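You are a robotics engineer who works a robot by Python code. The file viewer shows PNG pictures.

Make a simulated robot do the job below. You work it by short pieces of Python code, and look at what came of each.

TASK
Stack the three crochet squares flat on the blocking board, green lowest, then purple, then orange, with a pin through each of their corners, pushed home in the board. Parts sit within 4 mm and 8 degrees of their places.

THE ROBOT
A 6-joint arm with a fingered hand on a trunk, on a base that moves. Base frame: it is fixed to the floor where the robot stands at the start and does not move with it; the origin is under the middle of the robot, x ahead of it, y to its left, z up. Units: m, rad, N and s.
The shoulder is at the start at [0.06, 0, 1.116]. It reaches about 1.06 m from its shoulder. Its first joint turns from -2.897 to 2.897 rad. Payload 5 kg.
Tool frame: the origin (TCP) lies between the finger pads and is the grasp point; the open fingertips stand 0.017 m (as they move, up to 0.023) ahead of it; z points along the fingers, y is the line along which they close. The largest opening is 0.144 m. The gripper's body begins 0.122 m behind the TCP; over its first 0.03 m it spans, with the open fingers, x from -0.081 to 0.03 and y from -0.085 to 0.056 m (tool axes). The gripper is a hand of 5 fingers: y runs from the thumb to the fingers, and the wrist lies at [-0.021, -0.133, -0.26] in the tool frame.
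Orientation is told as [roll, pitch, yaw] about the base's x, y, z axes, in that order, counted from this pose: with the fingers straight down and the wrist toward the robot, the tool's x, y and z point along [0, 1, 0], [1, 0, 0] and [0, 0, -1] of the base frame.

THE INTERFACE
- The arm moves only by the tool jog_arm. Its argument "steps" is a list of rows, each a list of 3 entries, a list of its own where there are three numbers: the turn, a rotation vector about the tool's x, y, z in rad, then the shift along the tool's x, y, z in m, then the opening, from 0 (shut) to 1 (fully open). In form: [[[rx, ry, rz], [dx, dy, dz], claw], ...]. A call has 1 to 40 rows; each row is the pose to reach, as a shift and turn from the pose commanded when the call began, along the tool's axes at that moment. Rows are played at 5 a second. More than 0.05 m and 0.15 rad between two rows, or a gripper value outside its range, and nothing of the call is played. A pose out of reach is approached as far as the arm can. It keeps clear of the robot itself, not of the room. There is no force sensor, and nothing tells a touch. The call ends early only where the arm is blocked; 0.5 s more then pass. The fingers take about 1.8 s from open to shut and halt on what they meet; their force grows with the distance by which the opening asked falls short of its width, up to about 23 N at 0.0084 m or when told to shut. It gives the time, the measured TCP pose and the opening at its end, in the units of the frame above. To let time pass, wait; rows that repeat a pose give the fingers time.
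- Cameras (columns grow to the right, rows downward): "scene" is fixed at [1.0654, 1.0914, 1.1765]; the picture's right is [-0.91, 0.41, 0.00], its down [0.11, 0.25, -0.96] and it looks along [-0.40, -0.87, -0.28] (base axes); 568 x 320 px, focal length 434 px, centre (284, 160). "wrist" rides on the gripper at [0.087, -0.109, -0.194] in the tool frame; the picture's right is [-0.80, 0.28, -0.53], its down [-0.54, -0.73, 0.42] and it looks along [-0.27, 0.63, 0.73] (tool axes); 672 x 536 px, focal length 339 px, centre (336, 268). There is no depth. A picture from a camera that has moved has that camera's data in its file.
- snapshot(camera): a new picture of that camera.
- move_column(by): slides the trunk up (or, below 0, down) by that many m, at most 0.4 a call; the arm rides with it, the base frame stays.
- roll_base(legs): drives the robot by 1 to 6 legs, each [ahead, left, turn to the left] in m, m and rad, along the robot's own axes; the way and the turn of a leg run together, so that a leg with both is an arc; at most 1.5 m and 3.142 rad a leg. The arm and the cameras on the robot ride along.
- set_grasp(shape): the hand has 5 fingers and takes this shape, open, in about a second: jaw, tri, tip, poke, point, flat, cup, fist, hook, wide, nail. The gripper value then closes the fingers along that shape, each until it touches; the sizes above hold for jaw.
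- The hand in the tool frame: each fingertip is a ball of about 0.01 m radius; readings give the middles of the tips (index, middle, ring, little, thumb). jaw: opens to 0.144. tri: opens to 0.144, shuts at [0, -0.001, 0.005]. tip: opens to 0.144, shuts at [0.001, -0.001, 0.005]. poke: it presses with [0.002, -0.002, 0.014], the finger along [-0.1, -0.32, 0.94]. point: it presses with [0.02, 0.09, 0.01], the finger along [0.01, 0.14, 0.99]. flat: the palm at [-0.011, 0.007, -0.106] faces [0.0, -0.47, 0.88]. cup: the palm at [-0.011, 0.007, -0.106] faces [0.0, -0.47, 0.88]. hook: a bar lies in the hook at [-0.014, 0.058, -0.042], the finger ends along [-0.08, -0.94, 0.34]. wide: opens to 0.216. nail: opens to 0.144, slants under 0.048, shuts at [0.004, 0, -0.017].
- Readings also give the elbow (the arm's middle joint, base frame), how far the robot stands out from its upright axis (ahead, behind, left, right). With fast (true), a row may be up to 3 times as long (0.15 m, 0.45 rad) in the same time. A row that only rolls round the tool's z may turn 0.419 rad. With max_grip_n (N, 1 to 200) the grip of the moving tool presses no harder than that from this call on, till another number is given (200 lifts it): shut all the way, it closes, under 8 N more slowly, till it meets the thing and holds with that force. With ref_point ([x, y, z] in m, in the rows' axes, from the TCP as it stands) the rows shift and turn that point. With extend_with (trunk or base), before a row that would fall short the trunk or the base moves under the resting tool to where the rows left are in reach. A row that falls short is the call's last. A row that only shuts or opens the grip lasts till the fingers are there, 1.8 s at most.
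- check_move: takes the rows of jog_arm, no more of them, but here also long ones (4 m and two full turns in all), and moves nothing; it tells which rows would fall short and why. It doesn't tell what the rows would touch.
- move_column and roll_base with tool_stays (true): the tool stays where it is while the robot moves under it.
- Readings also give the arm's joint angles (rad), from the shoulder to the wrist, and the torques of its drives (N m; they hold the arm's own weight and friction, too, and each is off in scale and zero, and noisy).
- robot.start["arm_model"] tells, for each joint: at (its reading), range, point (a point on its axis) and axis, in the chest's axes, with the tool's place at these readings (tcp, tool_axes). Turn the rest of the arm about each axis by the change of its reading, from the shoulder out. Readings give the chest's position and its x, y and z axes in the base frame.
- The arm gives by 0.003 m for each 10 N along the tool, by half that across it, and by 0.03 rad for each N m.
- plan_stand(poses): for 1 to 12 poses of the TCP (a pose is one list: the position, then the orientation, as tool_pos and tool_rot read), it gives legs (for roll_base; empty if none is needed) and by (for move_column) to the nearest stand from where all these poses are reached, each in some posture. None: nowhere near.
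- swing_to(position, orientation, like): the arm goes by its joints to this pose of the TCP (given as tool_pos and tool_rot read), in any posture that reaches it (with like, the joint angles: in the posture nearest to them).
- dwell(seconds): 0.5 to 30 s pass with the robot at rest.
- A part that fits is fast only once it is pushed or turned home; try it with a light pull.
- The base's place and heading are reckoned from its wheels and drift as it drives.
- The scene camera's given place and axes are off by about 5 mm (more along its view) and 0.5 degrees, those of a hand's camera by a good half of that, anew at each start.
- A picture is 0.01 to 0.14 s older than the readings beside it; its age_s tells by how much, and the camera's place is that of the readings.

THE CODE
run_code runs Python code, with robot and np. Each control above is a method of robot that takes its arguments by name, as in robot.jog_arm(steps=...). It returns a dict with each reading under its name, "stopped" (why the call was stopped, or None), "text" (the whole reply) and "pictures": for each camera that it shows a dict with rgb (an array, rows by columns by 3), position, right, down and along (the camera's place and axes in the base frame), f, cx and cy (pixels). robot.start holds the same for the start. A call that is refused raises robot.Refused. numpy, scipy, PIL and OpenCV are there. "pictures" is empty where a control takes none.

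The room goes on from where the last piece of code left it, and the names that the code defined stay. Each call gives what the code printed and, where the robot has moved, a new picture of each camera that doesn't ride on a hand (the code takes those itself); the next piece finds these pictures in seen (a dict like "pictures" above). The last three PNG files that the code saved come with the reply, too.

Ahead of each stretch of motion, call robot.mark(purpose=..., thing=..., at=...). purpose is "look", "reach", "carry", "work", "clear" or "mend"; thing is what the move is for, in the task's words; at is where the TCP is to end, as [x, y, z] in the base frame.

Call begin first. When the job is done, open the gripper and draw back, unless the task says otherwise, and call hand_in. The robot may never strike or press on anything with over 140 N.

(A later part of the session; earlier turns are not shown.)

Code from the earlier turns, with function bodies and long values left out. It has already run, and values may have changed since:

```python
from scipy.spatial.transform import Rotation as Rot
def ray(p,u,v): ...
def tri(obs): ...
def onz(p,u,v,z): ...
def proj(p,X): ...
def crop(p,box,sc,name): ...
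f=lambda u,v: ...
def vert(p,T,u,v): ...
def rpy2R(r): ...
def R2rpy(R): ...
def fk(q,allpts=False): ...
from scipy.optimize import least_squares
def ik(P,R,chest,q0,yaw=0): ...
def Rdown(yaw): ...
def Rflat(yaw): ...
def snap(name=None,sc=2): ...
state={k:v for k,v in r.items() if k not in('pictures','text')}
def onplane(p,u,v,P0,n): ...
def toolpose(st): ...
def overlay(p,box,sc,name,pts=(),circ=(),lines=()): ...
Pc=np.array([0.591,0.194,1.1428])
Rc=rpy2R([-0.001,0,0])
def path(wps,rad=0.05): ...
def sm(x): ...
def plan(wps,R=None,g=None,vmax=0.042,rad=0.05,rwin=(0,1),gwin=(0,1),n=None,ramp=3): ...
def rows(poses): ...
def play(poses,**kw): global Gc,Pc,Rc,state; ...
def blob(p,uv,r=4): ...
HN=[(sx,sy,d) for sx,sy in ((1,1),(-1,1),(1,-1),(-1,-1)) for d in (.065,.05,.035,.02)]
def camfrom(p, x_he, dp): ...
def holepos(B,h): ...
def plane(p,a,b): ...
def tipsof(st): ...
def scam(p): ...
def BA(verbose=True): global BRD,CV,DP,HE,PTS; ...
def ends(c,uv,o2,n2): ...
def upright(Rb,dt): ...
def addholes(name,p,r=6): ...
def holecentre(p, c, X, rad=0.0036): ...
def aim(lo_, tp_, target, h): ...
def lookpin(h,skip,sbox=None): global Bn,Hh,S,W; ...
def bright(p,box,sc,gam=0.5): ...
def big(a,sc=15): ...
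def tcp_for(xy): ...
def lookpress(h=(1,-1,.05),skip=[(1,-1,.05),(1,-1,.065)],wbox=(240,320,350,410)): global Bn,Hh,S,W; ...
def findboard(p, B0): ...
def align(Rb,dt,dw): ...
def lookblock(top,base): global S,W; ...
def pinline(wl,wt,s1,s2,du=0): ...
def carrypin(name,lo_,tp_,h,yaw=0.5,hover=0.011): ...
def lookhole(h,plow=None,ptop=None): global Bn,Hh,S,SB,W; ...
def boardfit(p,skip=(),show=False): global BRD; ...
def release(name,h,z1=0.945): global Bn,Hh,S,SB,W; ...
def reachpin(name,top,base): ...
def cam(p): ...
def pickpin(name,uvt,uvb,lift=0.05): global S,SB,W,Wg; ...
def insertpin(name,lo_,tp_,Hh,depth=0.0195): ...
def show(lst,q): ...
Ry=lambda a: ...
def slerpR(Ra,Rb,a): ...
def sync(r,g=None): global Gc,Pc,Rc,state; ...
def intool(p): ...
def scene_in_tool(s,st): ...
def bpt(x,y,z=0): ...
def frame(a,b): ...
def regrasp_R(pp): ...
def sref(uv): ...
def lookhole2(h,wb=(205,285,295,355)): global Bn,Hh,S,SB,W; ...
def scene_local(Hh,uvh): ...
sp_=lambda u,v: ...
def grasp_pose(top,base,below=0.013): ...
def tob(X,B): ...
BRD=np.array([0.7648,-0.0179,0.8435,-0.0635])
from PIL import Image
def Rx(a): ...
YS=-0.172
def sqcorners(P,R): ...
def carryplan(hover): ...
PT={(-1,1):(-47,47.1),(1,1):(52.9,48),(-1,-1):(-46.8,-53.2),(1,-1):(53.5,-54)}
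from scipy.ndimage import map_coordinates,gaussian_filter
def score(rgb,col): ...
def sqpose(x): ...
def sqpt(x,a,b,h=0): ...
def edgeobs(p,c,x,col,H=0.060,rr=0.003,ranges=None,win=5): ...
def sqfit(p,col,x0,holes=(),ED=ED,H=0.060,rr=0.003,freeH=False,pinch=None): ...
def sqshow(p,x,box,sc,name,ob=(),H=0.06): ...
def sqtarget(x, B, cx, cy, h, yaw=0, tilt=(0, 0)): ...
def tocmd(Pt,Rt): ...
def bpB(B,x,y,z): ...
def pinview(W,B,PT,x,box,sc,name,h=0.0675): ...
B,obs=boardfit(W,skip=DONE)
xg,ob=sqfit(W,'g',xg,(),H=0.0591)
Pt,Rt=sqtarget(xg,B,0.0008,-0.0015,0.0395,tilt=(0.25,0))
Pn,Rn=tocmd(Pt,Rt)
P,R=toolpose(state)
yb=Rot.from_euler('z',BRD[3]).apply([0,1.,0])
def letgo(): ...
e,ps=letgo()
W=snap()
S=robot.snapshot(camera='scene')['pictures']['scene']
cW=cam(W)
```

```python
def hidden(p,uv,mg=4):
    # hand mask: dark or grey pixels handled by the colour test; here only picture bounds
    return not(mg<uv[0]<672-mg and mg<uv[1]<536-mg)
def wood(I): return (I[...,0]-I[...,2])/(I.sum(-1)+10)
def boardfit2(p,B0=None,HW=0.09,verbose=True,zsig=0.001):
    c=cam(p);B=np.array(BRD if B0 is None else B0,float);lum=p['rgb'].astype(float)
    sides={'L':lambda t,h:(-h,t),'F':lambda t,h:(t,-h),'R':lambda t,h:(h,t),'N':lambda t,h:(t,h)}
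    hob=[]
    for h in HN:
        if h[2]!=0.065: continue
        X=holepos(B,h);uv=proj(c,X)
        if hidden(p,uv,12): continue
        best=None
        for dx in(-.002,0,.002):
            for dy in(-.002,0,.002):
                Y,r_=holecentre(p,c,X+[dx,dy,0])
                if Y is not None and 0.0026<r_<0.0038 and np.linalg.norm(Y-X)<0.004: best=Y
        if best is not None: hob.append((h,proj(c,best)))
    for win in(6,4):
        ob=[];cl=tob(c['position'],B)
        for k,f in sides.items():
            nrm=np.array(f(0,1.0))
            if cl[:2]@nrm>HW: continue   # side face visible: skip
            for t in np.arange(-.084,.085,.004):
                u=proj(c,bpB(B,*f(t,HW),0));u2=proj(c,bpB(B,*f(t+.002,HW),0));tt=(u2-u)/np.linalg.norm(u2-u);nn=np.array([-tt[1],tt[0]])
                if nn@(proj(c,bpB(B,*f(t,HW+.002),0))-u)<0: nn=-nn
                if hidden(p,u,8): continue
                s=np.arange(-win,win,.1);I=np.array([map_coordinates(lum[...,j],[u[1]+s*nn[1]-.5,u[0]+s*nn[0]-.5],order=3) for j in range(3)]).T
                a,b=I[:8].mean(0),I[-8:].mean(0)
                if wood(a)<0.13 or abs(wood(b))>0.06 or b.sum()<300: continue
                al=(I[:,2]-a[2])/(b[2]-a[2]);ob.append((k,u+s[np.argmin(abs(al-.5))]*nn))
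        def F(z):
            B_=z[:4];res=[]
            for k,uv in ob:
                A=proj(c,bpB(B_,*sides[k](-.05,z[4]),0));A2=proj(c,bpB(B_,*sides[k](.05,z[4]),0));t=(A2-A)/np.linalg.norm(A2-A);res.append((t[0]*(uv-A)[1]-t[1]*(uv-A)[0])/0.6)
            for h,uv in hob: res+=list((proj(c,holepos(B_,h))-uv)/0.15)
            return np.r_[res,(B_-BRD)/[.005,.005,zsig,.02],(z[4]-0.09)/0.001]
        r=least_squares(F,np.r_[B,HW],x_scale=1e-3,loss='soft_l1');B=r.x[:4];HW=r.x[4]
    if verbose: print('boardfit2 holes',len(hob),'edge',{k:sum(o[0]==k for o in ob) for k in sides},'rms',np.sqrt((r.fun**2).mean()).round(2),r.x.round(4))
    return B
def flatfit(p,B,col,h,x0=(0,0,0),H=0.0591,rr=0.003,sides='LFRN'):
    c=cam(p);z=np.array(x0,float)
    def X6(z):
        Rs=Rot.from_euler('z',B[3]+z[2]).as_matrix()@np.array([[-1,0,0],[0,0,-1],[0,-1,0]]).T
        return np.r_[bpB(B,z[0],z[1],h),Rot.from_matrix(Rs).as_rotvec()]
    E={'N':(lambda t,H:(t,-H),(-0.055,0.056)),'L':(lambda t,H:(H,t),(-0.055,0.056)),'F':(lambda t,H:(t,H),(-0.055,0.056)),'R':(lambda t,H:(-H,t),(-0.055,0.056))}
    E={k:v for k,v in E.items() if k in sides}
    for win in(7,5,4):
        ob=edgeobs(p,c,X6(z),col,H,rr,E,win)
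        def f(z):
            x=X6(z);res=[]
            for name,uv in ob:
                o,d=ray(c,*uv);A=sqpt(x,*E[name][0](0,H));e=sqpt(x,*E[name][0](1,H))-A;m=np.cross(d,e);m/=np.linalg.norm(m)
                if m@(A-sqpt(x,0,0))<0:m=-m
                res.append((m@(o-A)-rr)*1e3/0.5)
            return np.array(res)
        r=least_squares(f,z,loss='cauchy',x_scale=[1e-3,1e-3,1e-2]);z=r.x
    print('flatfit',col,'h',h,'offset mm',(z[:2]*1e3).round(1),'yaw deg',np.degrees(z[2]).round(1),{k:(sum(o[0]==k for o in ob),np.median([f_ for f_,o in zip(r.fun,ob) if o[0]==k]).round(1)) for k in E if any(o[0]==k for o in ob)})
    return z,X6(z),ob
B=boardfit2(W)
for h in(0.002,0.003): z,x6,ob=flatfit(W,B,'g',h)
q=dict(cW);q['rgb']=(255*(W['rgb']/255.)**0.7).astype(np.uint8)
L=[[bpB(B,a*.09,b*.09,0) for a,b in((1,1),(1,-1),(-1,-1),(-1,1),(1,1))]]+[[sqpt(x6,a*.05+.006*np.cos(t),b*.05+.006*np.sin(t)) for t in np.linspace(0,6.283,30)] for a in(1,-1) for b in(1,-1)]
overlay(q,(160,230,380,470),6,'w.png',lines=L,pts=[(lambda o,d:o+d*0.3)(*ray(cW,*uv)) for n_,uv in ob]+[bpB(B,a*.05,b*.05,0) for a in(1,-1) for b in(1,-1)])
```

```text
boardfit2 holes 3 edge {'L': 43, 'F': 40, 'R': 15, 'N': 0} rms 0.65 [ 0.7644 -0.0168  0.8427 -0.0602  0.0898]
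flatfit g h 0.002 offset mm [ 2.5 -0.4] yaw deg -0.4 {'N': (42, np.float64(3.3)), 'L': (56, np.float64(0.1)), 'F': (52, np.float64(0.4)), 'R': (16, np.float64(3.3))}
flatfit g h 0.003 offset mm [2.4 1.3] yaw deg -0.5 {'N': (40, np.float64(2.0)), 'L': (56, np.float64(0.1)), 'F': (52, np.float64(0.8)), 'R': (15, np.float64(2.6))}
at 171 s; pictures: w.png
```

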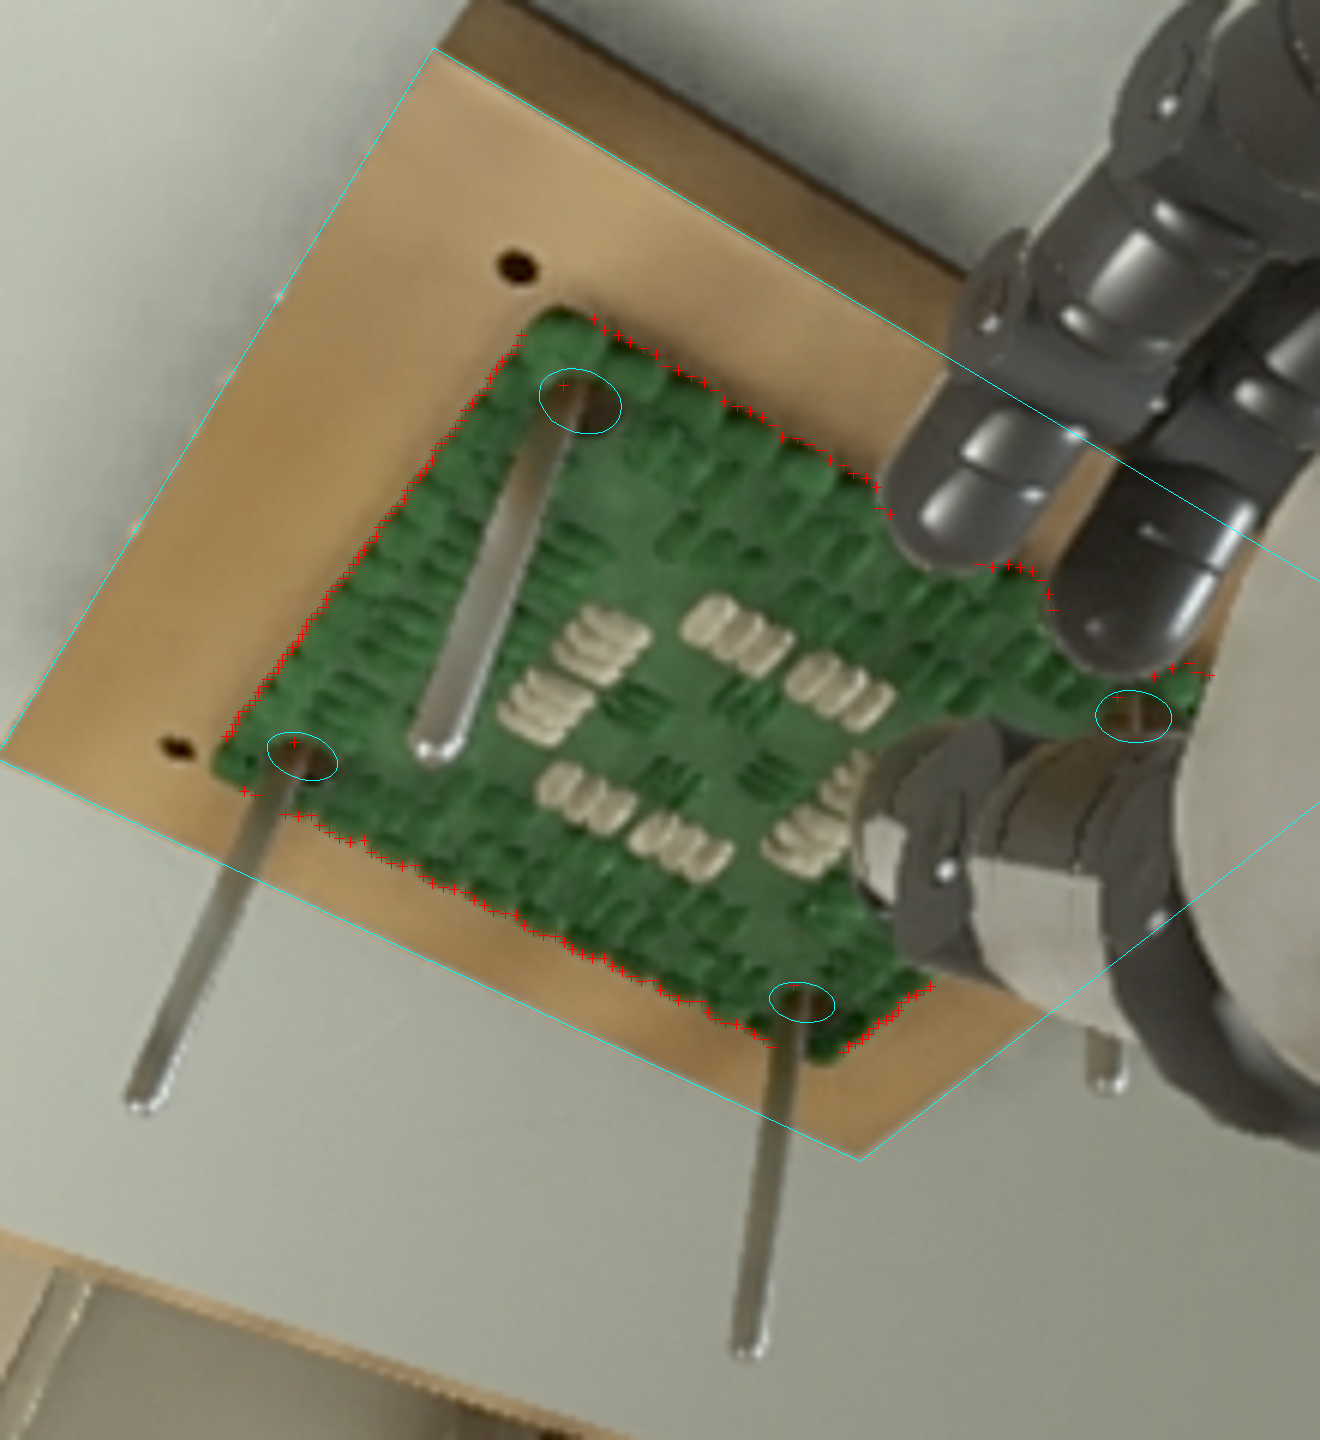

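```python
for H in(0.0595,0.060): z,x6,ob=flatfit(W,B,'g',0.003,H=H)
tops={(-1,1):(438,745),(-1,-1):(145,1100),(1,-1):(750,1347),(1,1):(1107,1080)}
for k,(u,v) in tops.items(): print(k,[(tob(onz(cW,160+u/6,230+v/6,B[2]+h),B)*1e3).round(1) for h in(0.066,0.067)])
Wg,Bg=W,B
def backplan(top):
    Rg=Rdown(YS)@Rx(-0.09);hov=np.array([top[0],top[1],0.985])
    return plan([Pc+yb*0.05+[0,0,0.06],np.array([top[0]-0.015,0.30,1.02]),np.array([top[0]-0.002,top[1]-0.015,1.02]),hov],R=Rg,g=0.22,rad=0.04,rwin=(0.03,0.8),gwin=(0.2,0.8))
ps=backplan((0.7985,0.4795));print(len(ps),robot.check_move(steps=rows(ps))['text'])
for P,R,g in ps:
    pts={'tip':P+R@[0,0.03,0.015],'pip':P+R@[-0.013,0.07,-0.04],'mcp':P+R@[-0.03,0.065,-0.09],'wr':P+R@[-0.021,-0.133,-0.26]}
    print(P.round(3),{k:v.round(3).tolist() for k,v in pts.items()})
```

```text
flatfit g h 0.003 offset mm [2.8 1.5] yaw deg -0.4 {'N': (39, np.float64(1.0)), 'L': (56, np.float64(0.1)), 'F': (52, np.float64(0.5)), 'R': (14, np.float64(1.0))}
flatfit g h 0.003 offset mm [3.3 1.7] yaw deg -0.5 {'N': (37, np.float64(0.2)), 'L': (56, np.float64(-0.0)), 'F': (52, np.float64(0.2)), 'R': (14, np.float64(-0.4))}
(-1, 1) [array([-46.3,  51. ,  66. ]), array([-46.6,  52.3,  67. ])]
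(-1, -1) [array([-46.4, -47.2,  66. ]), array([-46.6, -45.3,  67. ])]
(1, -1) [array([ 53.3, -44.5,  66. ]), array([ 52.5, -42.6,  67. ])]
(1, 1) [array([52.6, 50.6, 66. ]), array([51.7, 51.9, 67. ])]
27 every row is in reach
fingertips at the last pose, as now bent (base frame): [[0.82, 0.49, 0.981], [0.815, 0.464, 0.981], [0.777, 0.448, 1.063], [0.771, 0.433, 1.071], [0.781, 0.483, 0.978]]
[0.771 0.088 0.905] {'tip': [0.771, 0.083, 0.872], 'pip': [0.791, 0.146, 0.852], 'mcp': [0.811, 0.19, 0.873], 'wr': [0.806, 0.289, 1.115]}
[0.771 0.094 0.913] {'tip': [0.772, 0.089, 0.879], 'pip': [0.791, 0.152, 0.859], 'mcp': [0.812, 0.196, 0.881], 'wr': [0.807, 0.295, 1.122]}
[0.772 0.102 0.923] {'tip': [0.773, 0.098, 0.89], 'pip': [0.795, 0.162, 0.872], 'mcp': [0.816, 0.205, 0.894], 'wr': [0.808, 0.298, 1.138]}
[0.773 0.114 0.937] {'tip': [0.775, 0.112, 0.904], 'pip': [0.801, 0.174, 0.889], 'mcp': [0.823, 0.215, 0.914], 'wr': [0.809, 0.301, 1.16]}
[0.773 0.128 0.95 ] {'tip': [0.777, 0.126, 0.917], 'pip': [0.808, 0.188, 0.906], 'mcp': [0.831, 0.226, 0.934], 'wr': [0.809, 0.303, 1.182]}
[0.774 0.143 0.961] {'tip': [0.78, 0.142, 0.928], 'pip': [0.815, 0.202, 0.922], 'mcp': [0.84, 0.237, 0.953], 'wr': [0.807, 0.304, 1.203]}
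[0.775 0.159 0.97 ] {'tip': [0.783, 0.16, 0.937], 'pip': [0.823, 0.217, 0.936], 'mcp': [0.848, 0.249, 0.971], 'wr': [0.804, 0.306, 1.222]}
[0.776 0.177 0.977] {'tip': [0.787, 0.178, 0.945], 'pip': [0.831, 0.231, 0.95], 'mcp': [0.855, 0.259, 0.987], 'wr': [0.799, 0.307, 1.238]}
[0.777 0.194 0.983] {'tip': [0.79, 0.196, 0.952], 'pip': [0.838, 0.245, 0.963], 'mcp': [0.862, 0.269, 1.004], 'wr': [0.791, 0.307, 1.252]}
[0.778 0.212 0.989] {'tip': [0.794, 0.215, 0.959], 'pip': [0.844, 0.258, 0.977], 'mcp': [0.867, 0.277, 1.021], 'wr': [0.78, 0.308, 1.265]}
[0.779 0.229 0.995] {'tip': [0.797, 0.232, 0.967], 'pip': [0.85, 0.27, 0.991], 'mcp': [0.871, 0.284, 1.038], 'wr': [0.768, 0.309, 1.277]}
[0.78  0.247 1.001] {'tip': [0.801, 0.25, 0.975], 'pip': [0.855, 0.281, 1.005], 'mcp': [0.873, 0.29, 1.054], 'wr': [0.753, 0.311, 1.286]}
[0.781 0.264 1.007] {'tip': [0.804, 0.267, 0.983], 'pip': [0.858, 0.291, 1.019], 'mcp': [0.873, 0.295, 1.07], 'wr': [0.737, 0.314, 1.292]}
[0.782 0.282 1.013] {'tip': [0.807, 0.284, 0.99], 'pip': [0.86, 0.301, 1.032], 'mcp': [0.871, 0.301, 1.084], 'wr': [0.721, 0.319, 1.296]}
[0.784 0.3   1.017] {'tip': [0.81, 0.301, 0.996], 'pip': [0.86, 0.311, 1.042], 'mcp': [0.868, 0.308, 1.095], 'wr': [0.704, 0.327, 1.297]}
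[0.785 0.318 1.019] {'tip': [0.813, 0.318, 1.0], 'pip': [0.86, 0.321, 1.05], 'mcp': [0.864, 0.315, 1.103], 'wr': [0.688, 0.338, 1.295]}
[0.786 0.337 1.02 ] {'tip': [0.815, 0.336, 1.003], 'pip': [0.86, 0.333, 1.056], 'mcp': [0.859, 0.323, 1.108], 'wr': [0.673, 0.351, 1.29]}
[0.788 0.355 1.02 ] {'tip': [0.818, 0.353, 1.005], 'pip': [0.858, 0.344, 1.06], 'mcp': [0.854, 0.333, 1.111], 'wr': [0.66, 0.365, 1.283]}
[0.789 0.374 1.02 ] {'tip': [0.82, 0.37, 1.006], 'pip': [0.857, 0.357, 1.063], 'mcp': [0.849, 0.344, 1.114], 'wr': [0.649, 0.381, 1.277]}
[0.791 0.392 1.02 ] {'tip': [0.821, 0.388, 1.007], 'pip': [0.855, 0.371, 1.065], 'mcp': [0.845, 0.356, 1.115], 'wr': [0.64, 0.399, 1.271]}
[0.792 0.411 1.02 ] {'tip': [0.823, 0.406, 1.008], 'pip': [0.855, 0.387, 1.066], 'mcp': [0.843, 0.372, 1.115], 'wr': [0.635, 0.417, 1.267]}
[0.794 0.429 1.02 ] {'tip': [0.824, 0.424, 1.008], 'pip': [0.857, 0.405, 1.066], 'mcp': [0.844, 0.39, 1.115], 'wr': [0.637, 0.435, 1.267]}
[0.795 0.448 1.016] {'tip': [0.826, 0.442, 1.004], 'pip': [0.858, 0.423, 1.063], 'mcp': [0.846, 0.408, 1.112], 'wr': [0.638, 0.454, 1.263]}
[0.797 0.464 1.007] {'tip': [0.827, 0.458, 0.995], 'pip': [0.86, 0.439, 1.054], 'mcp': [0.847, 0.424, 1.103], 'wr': [0.64, 0.47, 1.254]}
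[0.798 0.473 0.997] {'tip': [0.828, 0.468, 0.985], 'pip': [0.861, 0.449, 1.043], 'mcp': [0.848, 0.434, 1.093], 'wr': [0.641, 0.479, 1.244]}
[0.798 0.478 0.989] {'tip': [0.829, 0.472, 0.977], 'pip': [0.861, 0.453, 1.035], 'mcp': [0.849, 0.438, 1.085], 'wr': [0.641, 0.484, 1.236]}
[0.798 0.48  0.985] {'tip': [0.829, 0.474, 0.973], 'pip': [0.861, 0.455, 1.031], 'mcp': [0.849, 0.44, 1.08], 'wr': [0.641, 0.485, 1.232]}
at 171 s; pictures: scene
```

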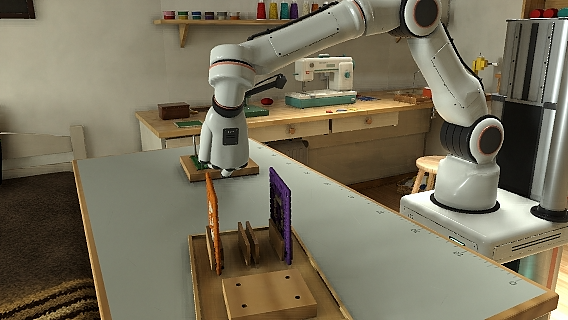

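```python
def backplan(top):
    Rg=Rdown(YS)@Rx(-0.09);gp=np.array([top[0],top[1],0.946])
    ps=plan([Pc+yb*0.05+[0,0,0.06],np.array([top[0]-0.015,0.30,1.02]),np.array([top[0],top[1],1.025]),gp],R=Rg,g=0.18,rad=0.035,rwin=(0.03,0.72),gwin=(0.2,0.7))
    return gp,Rg,ps
gp,Rg,ps=backplan((0.7981,0.4797))
print([P.round(3).tolist() for P,R,g in ps[-9:]])
robot.mark(purpose='reach',thing='purple square',at=gp.tolist())
r=play(ps+[(gp,Rg,0.18),(gp,Rg,0.0)],max_grip_n=15)
print(state['fingertips'])
W=snap();S=robot.snapshot(camera='scene')['pictures']['scene']
Image.fromarray(bright(W,(0,0,672,536),2,0.6)).save('w.png')
crop(S,(170,110,330,290),6,'s.png')
```

```text
[[0.793, 0.421, 1.023], [0.795, 0.44, 1.024], [0.796, 0.459, 1.023], [0.798, 0.474, 1.012], [0.798, 0.48, 0.994], [0.798, 0.48, 0.975], [0.798, 0.48, 0.96], [0.798, 0.48, 0.951], [0.798, 0.48, 0.946]]
t 178.3 cmd [0.7981 0.4797 0.946 ] meas-cmd mm [ 0.2 -0.2  1.2] rot mrad [-0.5  3.1  2.9] grip 0.0038 stop None
  q [-0.367, 0.084, 0.0, 1.78, -0.775, 0.815, 0.653] tau [-1.68, -19.76, 0.67, -20.19, -1.08, -1.71, -0.11] tips [0.0127, 0.009, 0.006] [0.0, -0.0167, 0.0047]
[[0.0127, 0.009, 0.006], [-0.0116, 0.0089, 0.0056], [-0.0349, -0.0104, -0.0793], [-0.0508, -0.0126, -0.0889], [0.0, -0.0167, 0.0047]]
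at 178 s; pictures: scene, w.png, s.png
```

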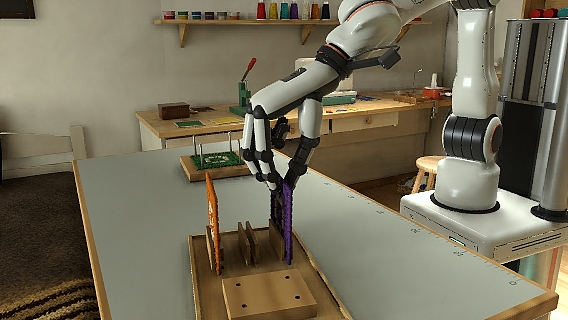

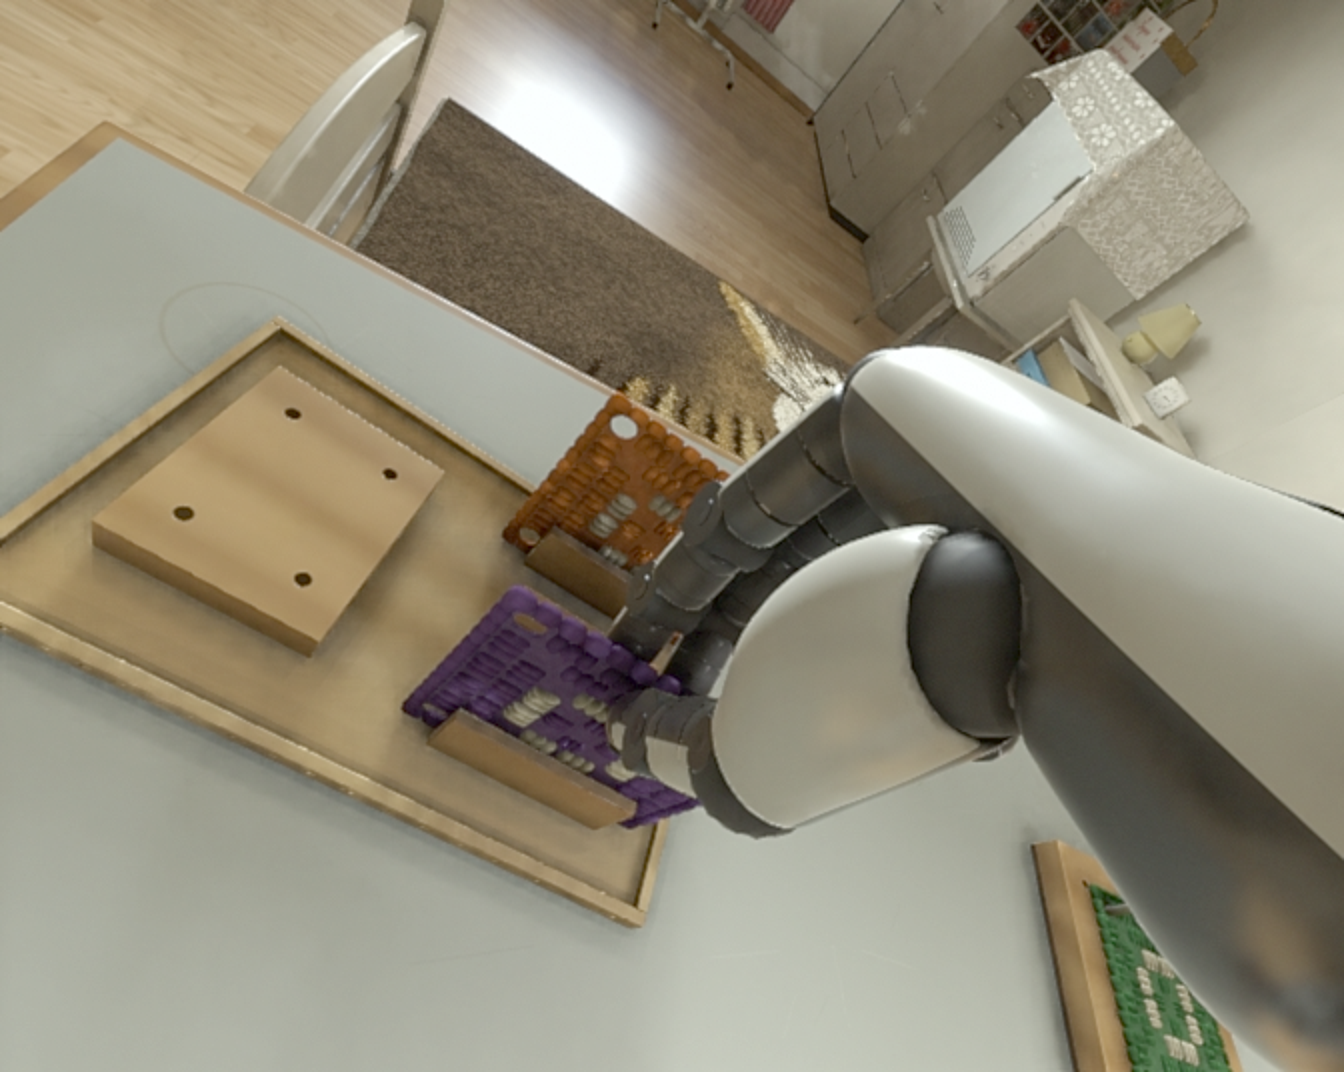

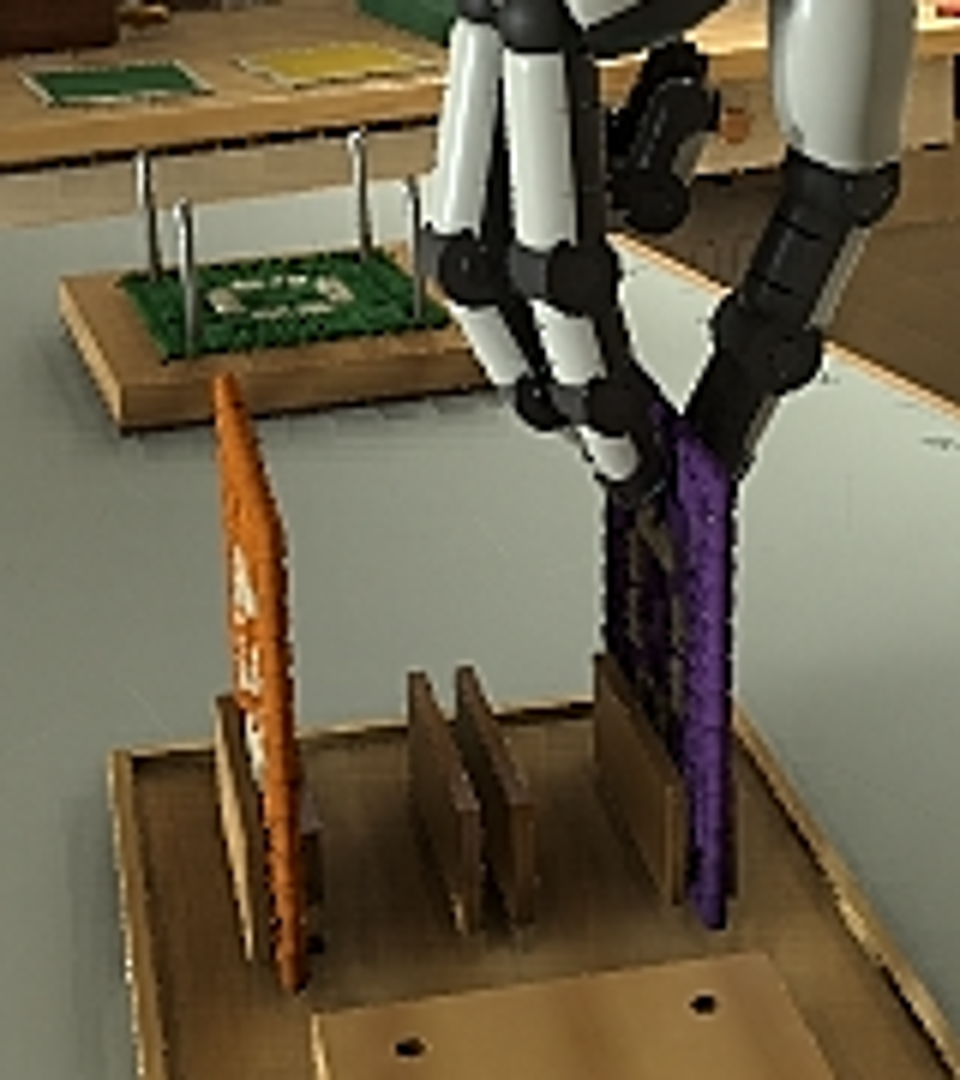

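```python
cS=scam(S)
PT={(-1,1):(-46.4,51.5),(1,1):(52.8,51.5),(-1,-1):(-46.4,-47.3),(1,-1):(53.5,-46.5)}
overlay(cS,(180,125,255,180),16,'s2.png',lines=[[bpt(k[0]*.05,k[1]*.05,0),bpt(v[0]/1e3,v[1]/1e3,0.067)] for k,v in PT.items()])
xp0=np.array([0,-0.0065,0.056,0.07,0,0.0])
Pt,Rf=sqtarget(xp0,BRD,0.0033,0.0023,0.090)
hover=Pt-[0.002,0,0.001]
ps=carryplan(hover);print(len(ps),robot.check_move(steps=rows(ps))['text'])
robot.mark(purpose='carry',thing='purple square',at=[float(hover[0]),float(hover[1]),0.90])
r=play(ps)
print(state['fingertips'])
W=snap();S=robot.snapshot(camera='scene')['pictures']['scene']
Image.fromarray(bright(W,(170,180,420,430),5,0.6)).save('w.png')
```

```text
36 every row is in reach
fingertips at the last pose, as now bent (base frame): [[0.758, 0.036, 0.921], [0.783, 0.035, 0.921], [0.811, 0.116, 0.945], [0.828, 0.125, 0.948], [0.771, 0.035, 0.946]]
t 186.1 cmd [0.7698 0.0404 0.9299] meas-cmd mm [ 0.3 -1.6 -0.2] rot mrad [0.9 1.4 1.8] grip 0.0033 stop None
  q [0.047, 0.538, 0.0, 1.443, -1.358, 1.571, -1.707] tau [-1.09, -28.56, 0.68, -17.85, -2.31, -0.39, -0.25] tips [0.0115, 0.0089, 0.0051] [-0.0003, -0.0137, 0.0041]
[[0.0115, 0.0089, 0.0051], [-0.0123, 0.0083, 0.005], [-0.0358, -0.0065, -0.093], [-0.0531, -0.0082, -0.1002], [-0.0003, -0.0137, 0.0041]]
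at 186 s; pictures: scene, s2.png, w.png
```

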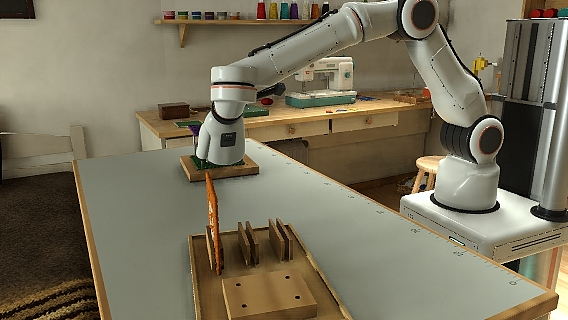

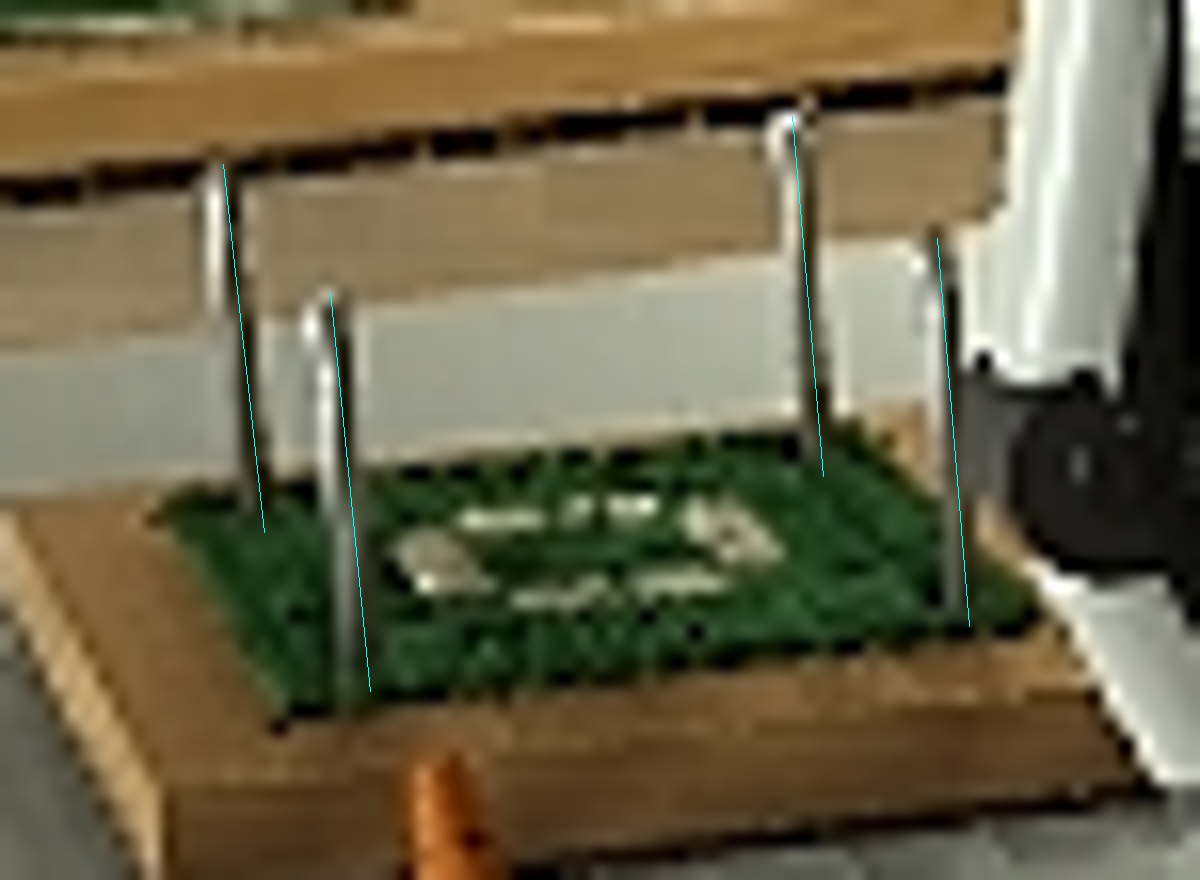

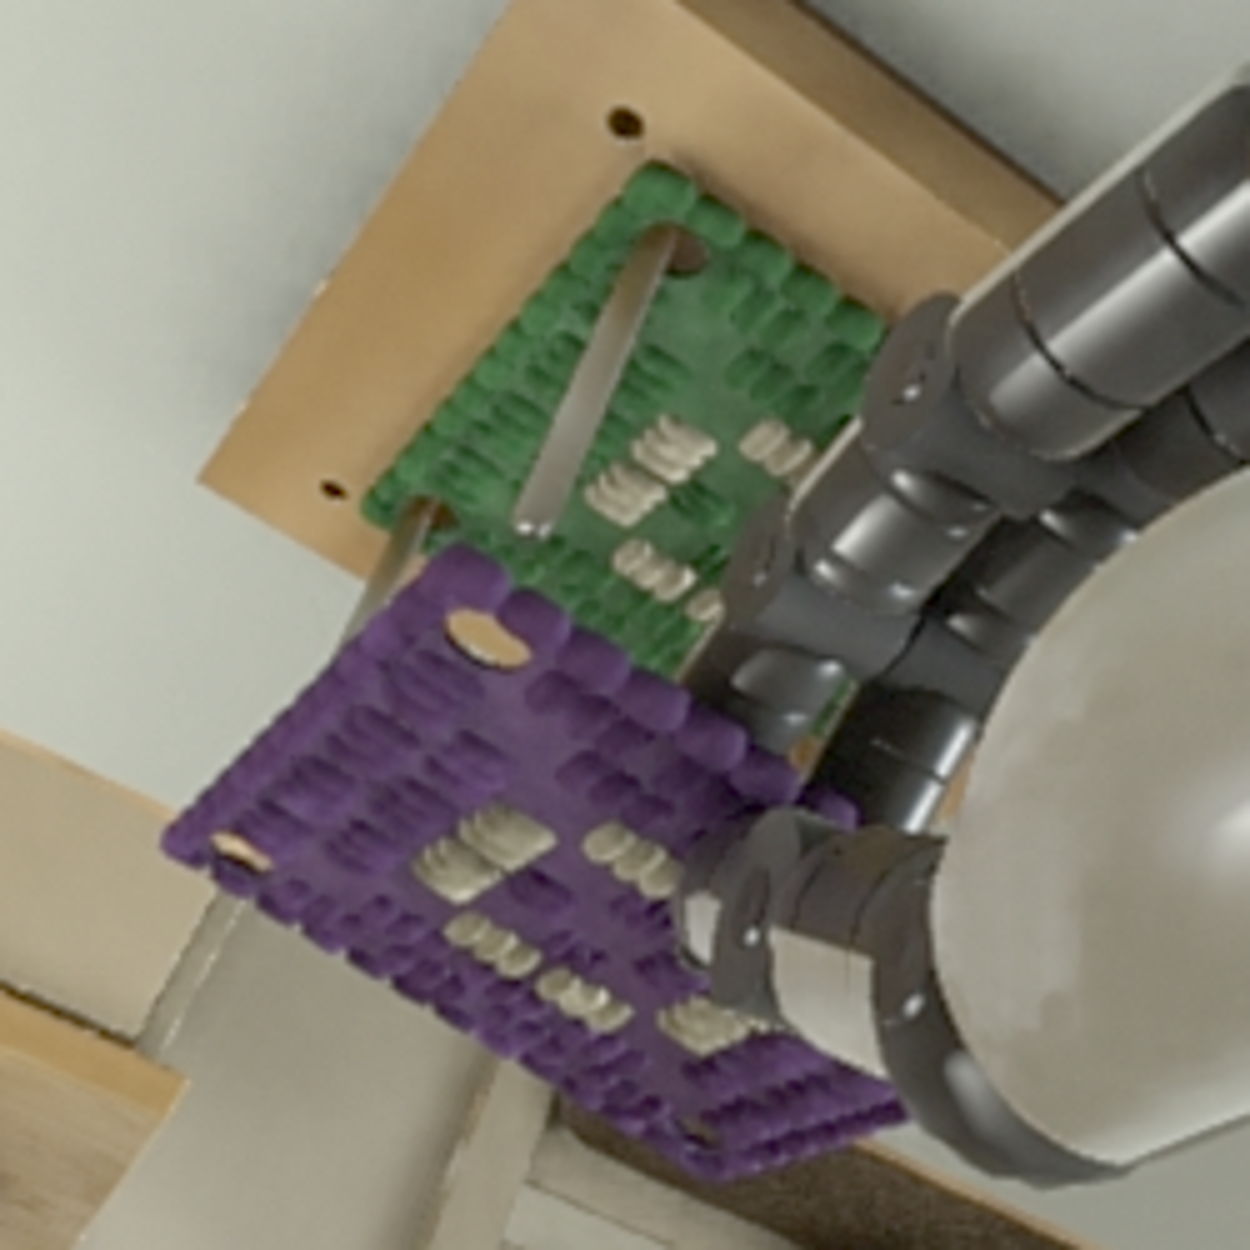

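```python
def sqfit(p,col,x0,holes=(),ED=ED,H=0.060,rr=0.003,sH=0.0003,sP=0.0008,t_off=0.00095):
    c=intool(p);x=np.array(x0,float);H0=H
    tp=np.array(p['state']['fingertips']);pc=((tp[0]+tp[1])/2+tp[4])/2+[0,t_off,0]
    for win in (7,5,4):
        ob=edgeobs(p,c,x,col,H,rr,ED,win)
        def f(z):
            x=z[:6];H_=z[6];res=[]
            for name,uv in ob:
                o,d=ray(c,*uv);A=sqpt(x,*ED[name][0](0,H_));e=sqpt(x,*ED[name][0](1,H_))-A;m=np.cross(d,e);m/=np.linalg.norm(m)
                if m@(A-sqpt(x,0,0))<0:m=-m
                res.append((m@(o-A)-rr)*1e3/0.5)
            for (a,b),uv in holes: res+=list((proj(c,sqpt(x,a*.05,b*.05))-uv)/1.0)
            cc,e1,e2,n=sqpose(x);res.append((pc-cc)@n/sP*0.3);res.append((H_-H0)/sH*0.3)
            return np.array(res)
        r=least_squares(f,np.r_[x,H],loss='soft_l1',x_scale=[1e-3]*3+[1e-2]*3+[1e-3],xtol=1e-12,ftol=1e-12);x=r.x[:6];H=r.x[6]
    print('sqfit n',len(ob),'rms',np.sqrt((r.fun**2).mean()).round(2),'x',x.round(4),'H',H.round(4),'pinch off mm',(r.fun[-2]*sP/0.3*1e3).round(1))
    return x,ob
def holesB(x,B,st=None):
    P,R=toolpose(st or state);return [(tob(P+R@sqpt(x,a*.05,b*.05),B)*1e3).round(1).tolist() for a in(1,-1) for b in(-1,1)]
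B=boardfit2(W)
for sH,sP in((0.003,0.0001),(0.00003,0.01),(0.0003,0.0008)):
    xp,ob=sqfit(W,'p',xp0,sH=sH,sP=sP);print(holesB(xp,B))
cW=cam(W);print('pin',[(tob(onz(cW,170+533/5,180+527/5,B[2]+h),B)*1e3).round(1) for h in(0.066,0.067)])
z,x6,_=flatfit(W,B,'g',0.003,H=0.06,sides='LN')
sqshow(W,xp,(190,255,360,425),8,'w.png',ob)
P,R=toolpose(state);cS=scam(S);overlay(cS,(165,110,225,170),16,'s.png',lines=[[P+R@sqpt(xp,a*.06,b*.06) for a,b in((1,1),(1,-1),(-1,-1),(-1,1),(1,1))]])
```

```text
boardfit2 holes 2 edge {'L': 43, 'F': 10, 'R': 0, 'N': 0} rms 0.31 [ 0.7635 -0.0195  0.8426 -0.0662  0.0898]
sqfit n 161 rms 0.79 x [-0.0011 -0.0049  0.058   0.0594  0.0132  0.0586] H 0.0599 pinch off mm 0.0
[[-45.4, 50.9, 85.6], [-46.4, -49.1, 84.4], [54.5, 49.8, 91.2], [53.4, -50.2, 90.1]]
sqfit n 161 rms 0.79 x [-0.0012 -0.0048  0.0582  0.0592  0.0134  0.0583] H 0.06 pinch off mm -0.0
[[-45.3, 50.8, 85.6], [-46.3, -49.2, 84.4], [54.6, 49.6, 91.2], [53.5, -50.3, 90.0]]
sqfit n 161 rms 0.78 x [-0.0003 -0.0058  0.0558  0.0589  0.0131  0.0583] H 0.0594 pinch off mm 1.2
[[-46.1, 53.1, 86.7], [-47.2, -46.9, 85.5], [53.7, 52.0, 92.4], [52.7, -48.0, 91.1]]
pin [array([-46.5,  50.3,  66. ]), array([-46.8,  51.6,  67. ])]
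flatfit g h 0.003 offset mm [3.3 1.8] yaw deg -0.4 {'N': (22, np.float64(0.0)), 'L': (56, np.float64(-0.0))}
at 186 s; pictures: w.png, s.png
```

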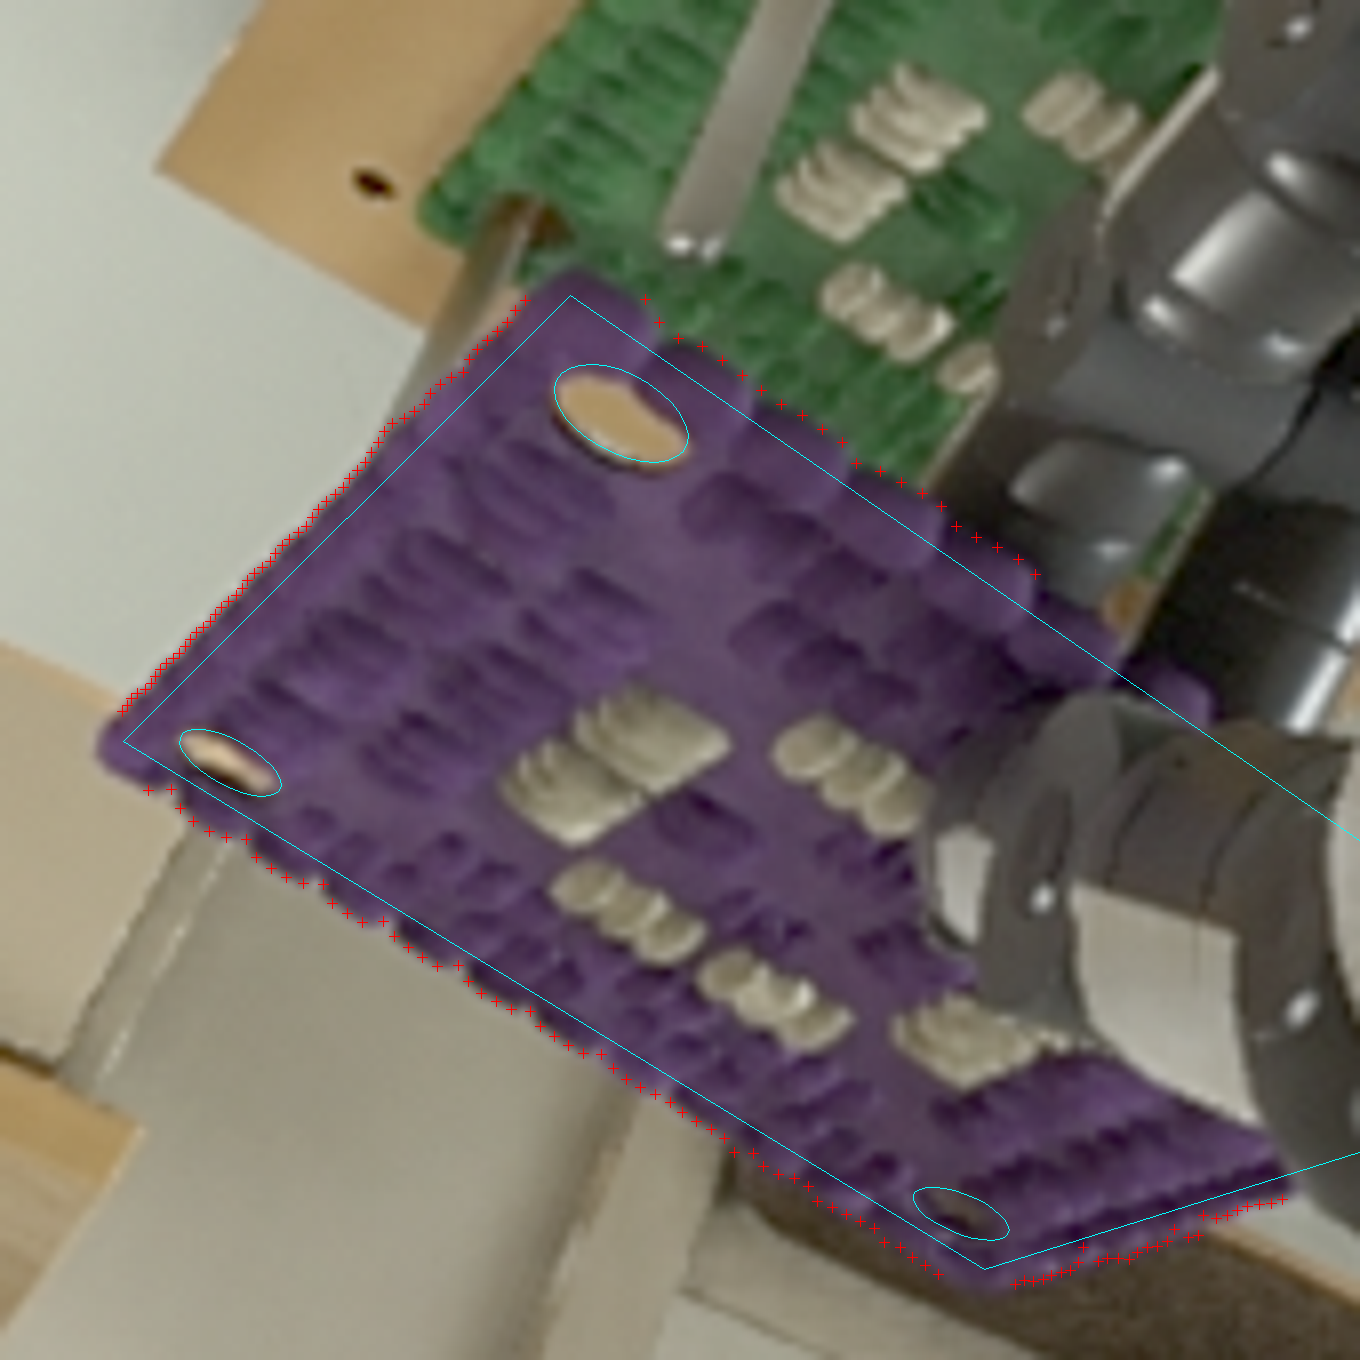

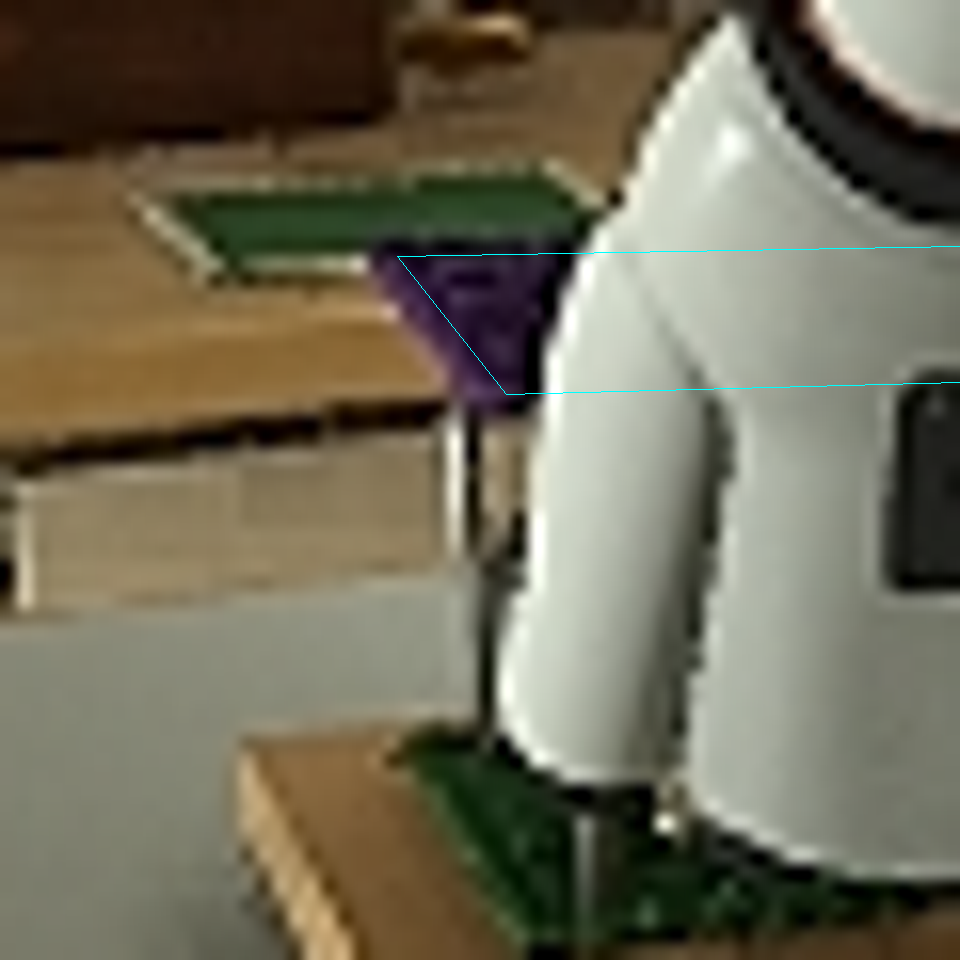

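```python
xp,ob=sqfit(W,'p',xp0,sH=0.00003,sP=0.0001)
Pt,Rt=sqtarget(xp,B,0.0033,0.002,0.074)
Pn,Rn=tocmd(Pt,Rt)
r=play(plan([Pn],R=Rn,vmax=0.012,ramp=1))
W=snap();B=boardfit2(W)
xp,ob=sqfit(W,'p',xp,sH=0.00003,sP=0.0001);print(holesB(xp,B))
pinview(W,B,PT,xp,(190,230,360,425),7,'w.png')
```

```text
sqfit n 161 rms 0.79 x [-0.0012 -0.0048  0.0582  0.0591  0.0135  0.0583] H 0.06 pinch off mm 0.0
t 187.0 cmd [0.7684 0.0422 0.9156] meas-cmd mm [-0.  -1.5  0.1] rot mrad [-6.   1.2  5.8] grip 0.0039 stop None
  q [0.04, 0.567, 0.0, 1.449, -1.377, 1.59, -1.733] tau [-1.47, -28.88, 0.55, -17.85, -2.26, -0.27, -0.29] tips [0.0121, 0.0096, 0.0045] [-0.0003, -0.0137, 0.0041]
boardfit2 holes 2 edge {'L': 43, 'F': 10, 'R': 0, 'N': 0} rms 0.3 [ 0.7636 -0.0189  0.843  -0.066   0.0899]
sqfit n 161 rms 0.75 x [-0.0023 -0.004   0.0591  0.0532 -0.0067  0.08  ] H 0.0599 pinch off mm -0.4
[[-46.8, 49.4, 72.3], [-44.5, -50.6, 72.4], [53.1, 51.7, 74.6], [55.4, -48.2, 74.6]]
at 187 s; pictures: scene, w.png
```

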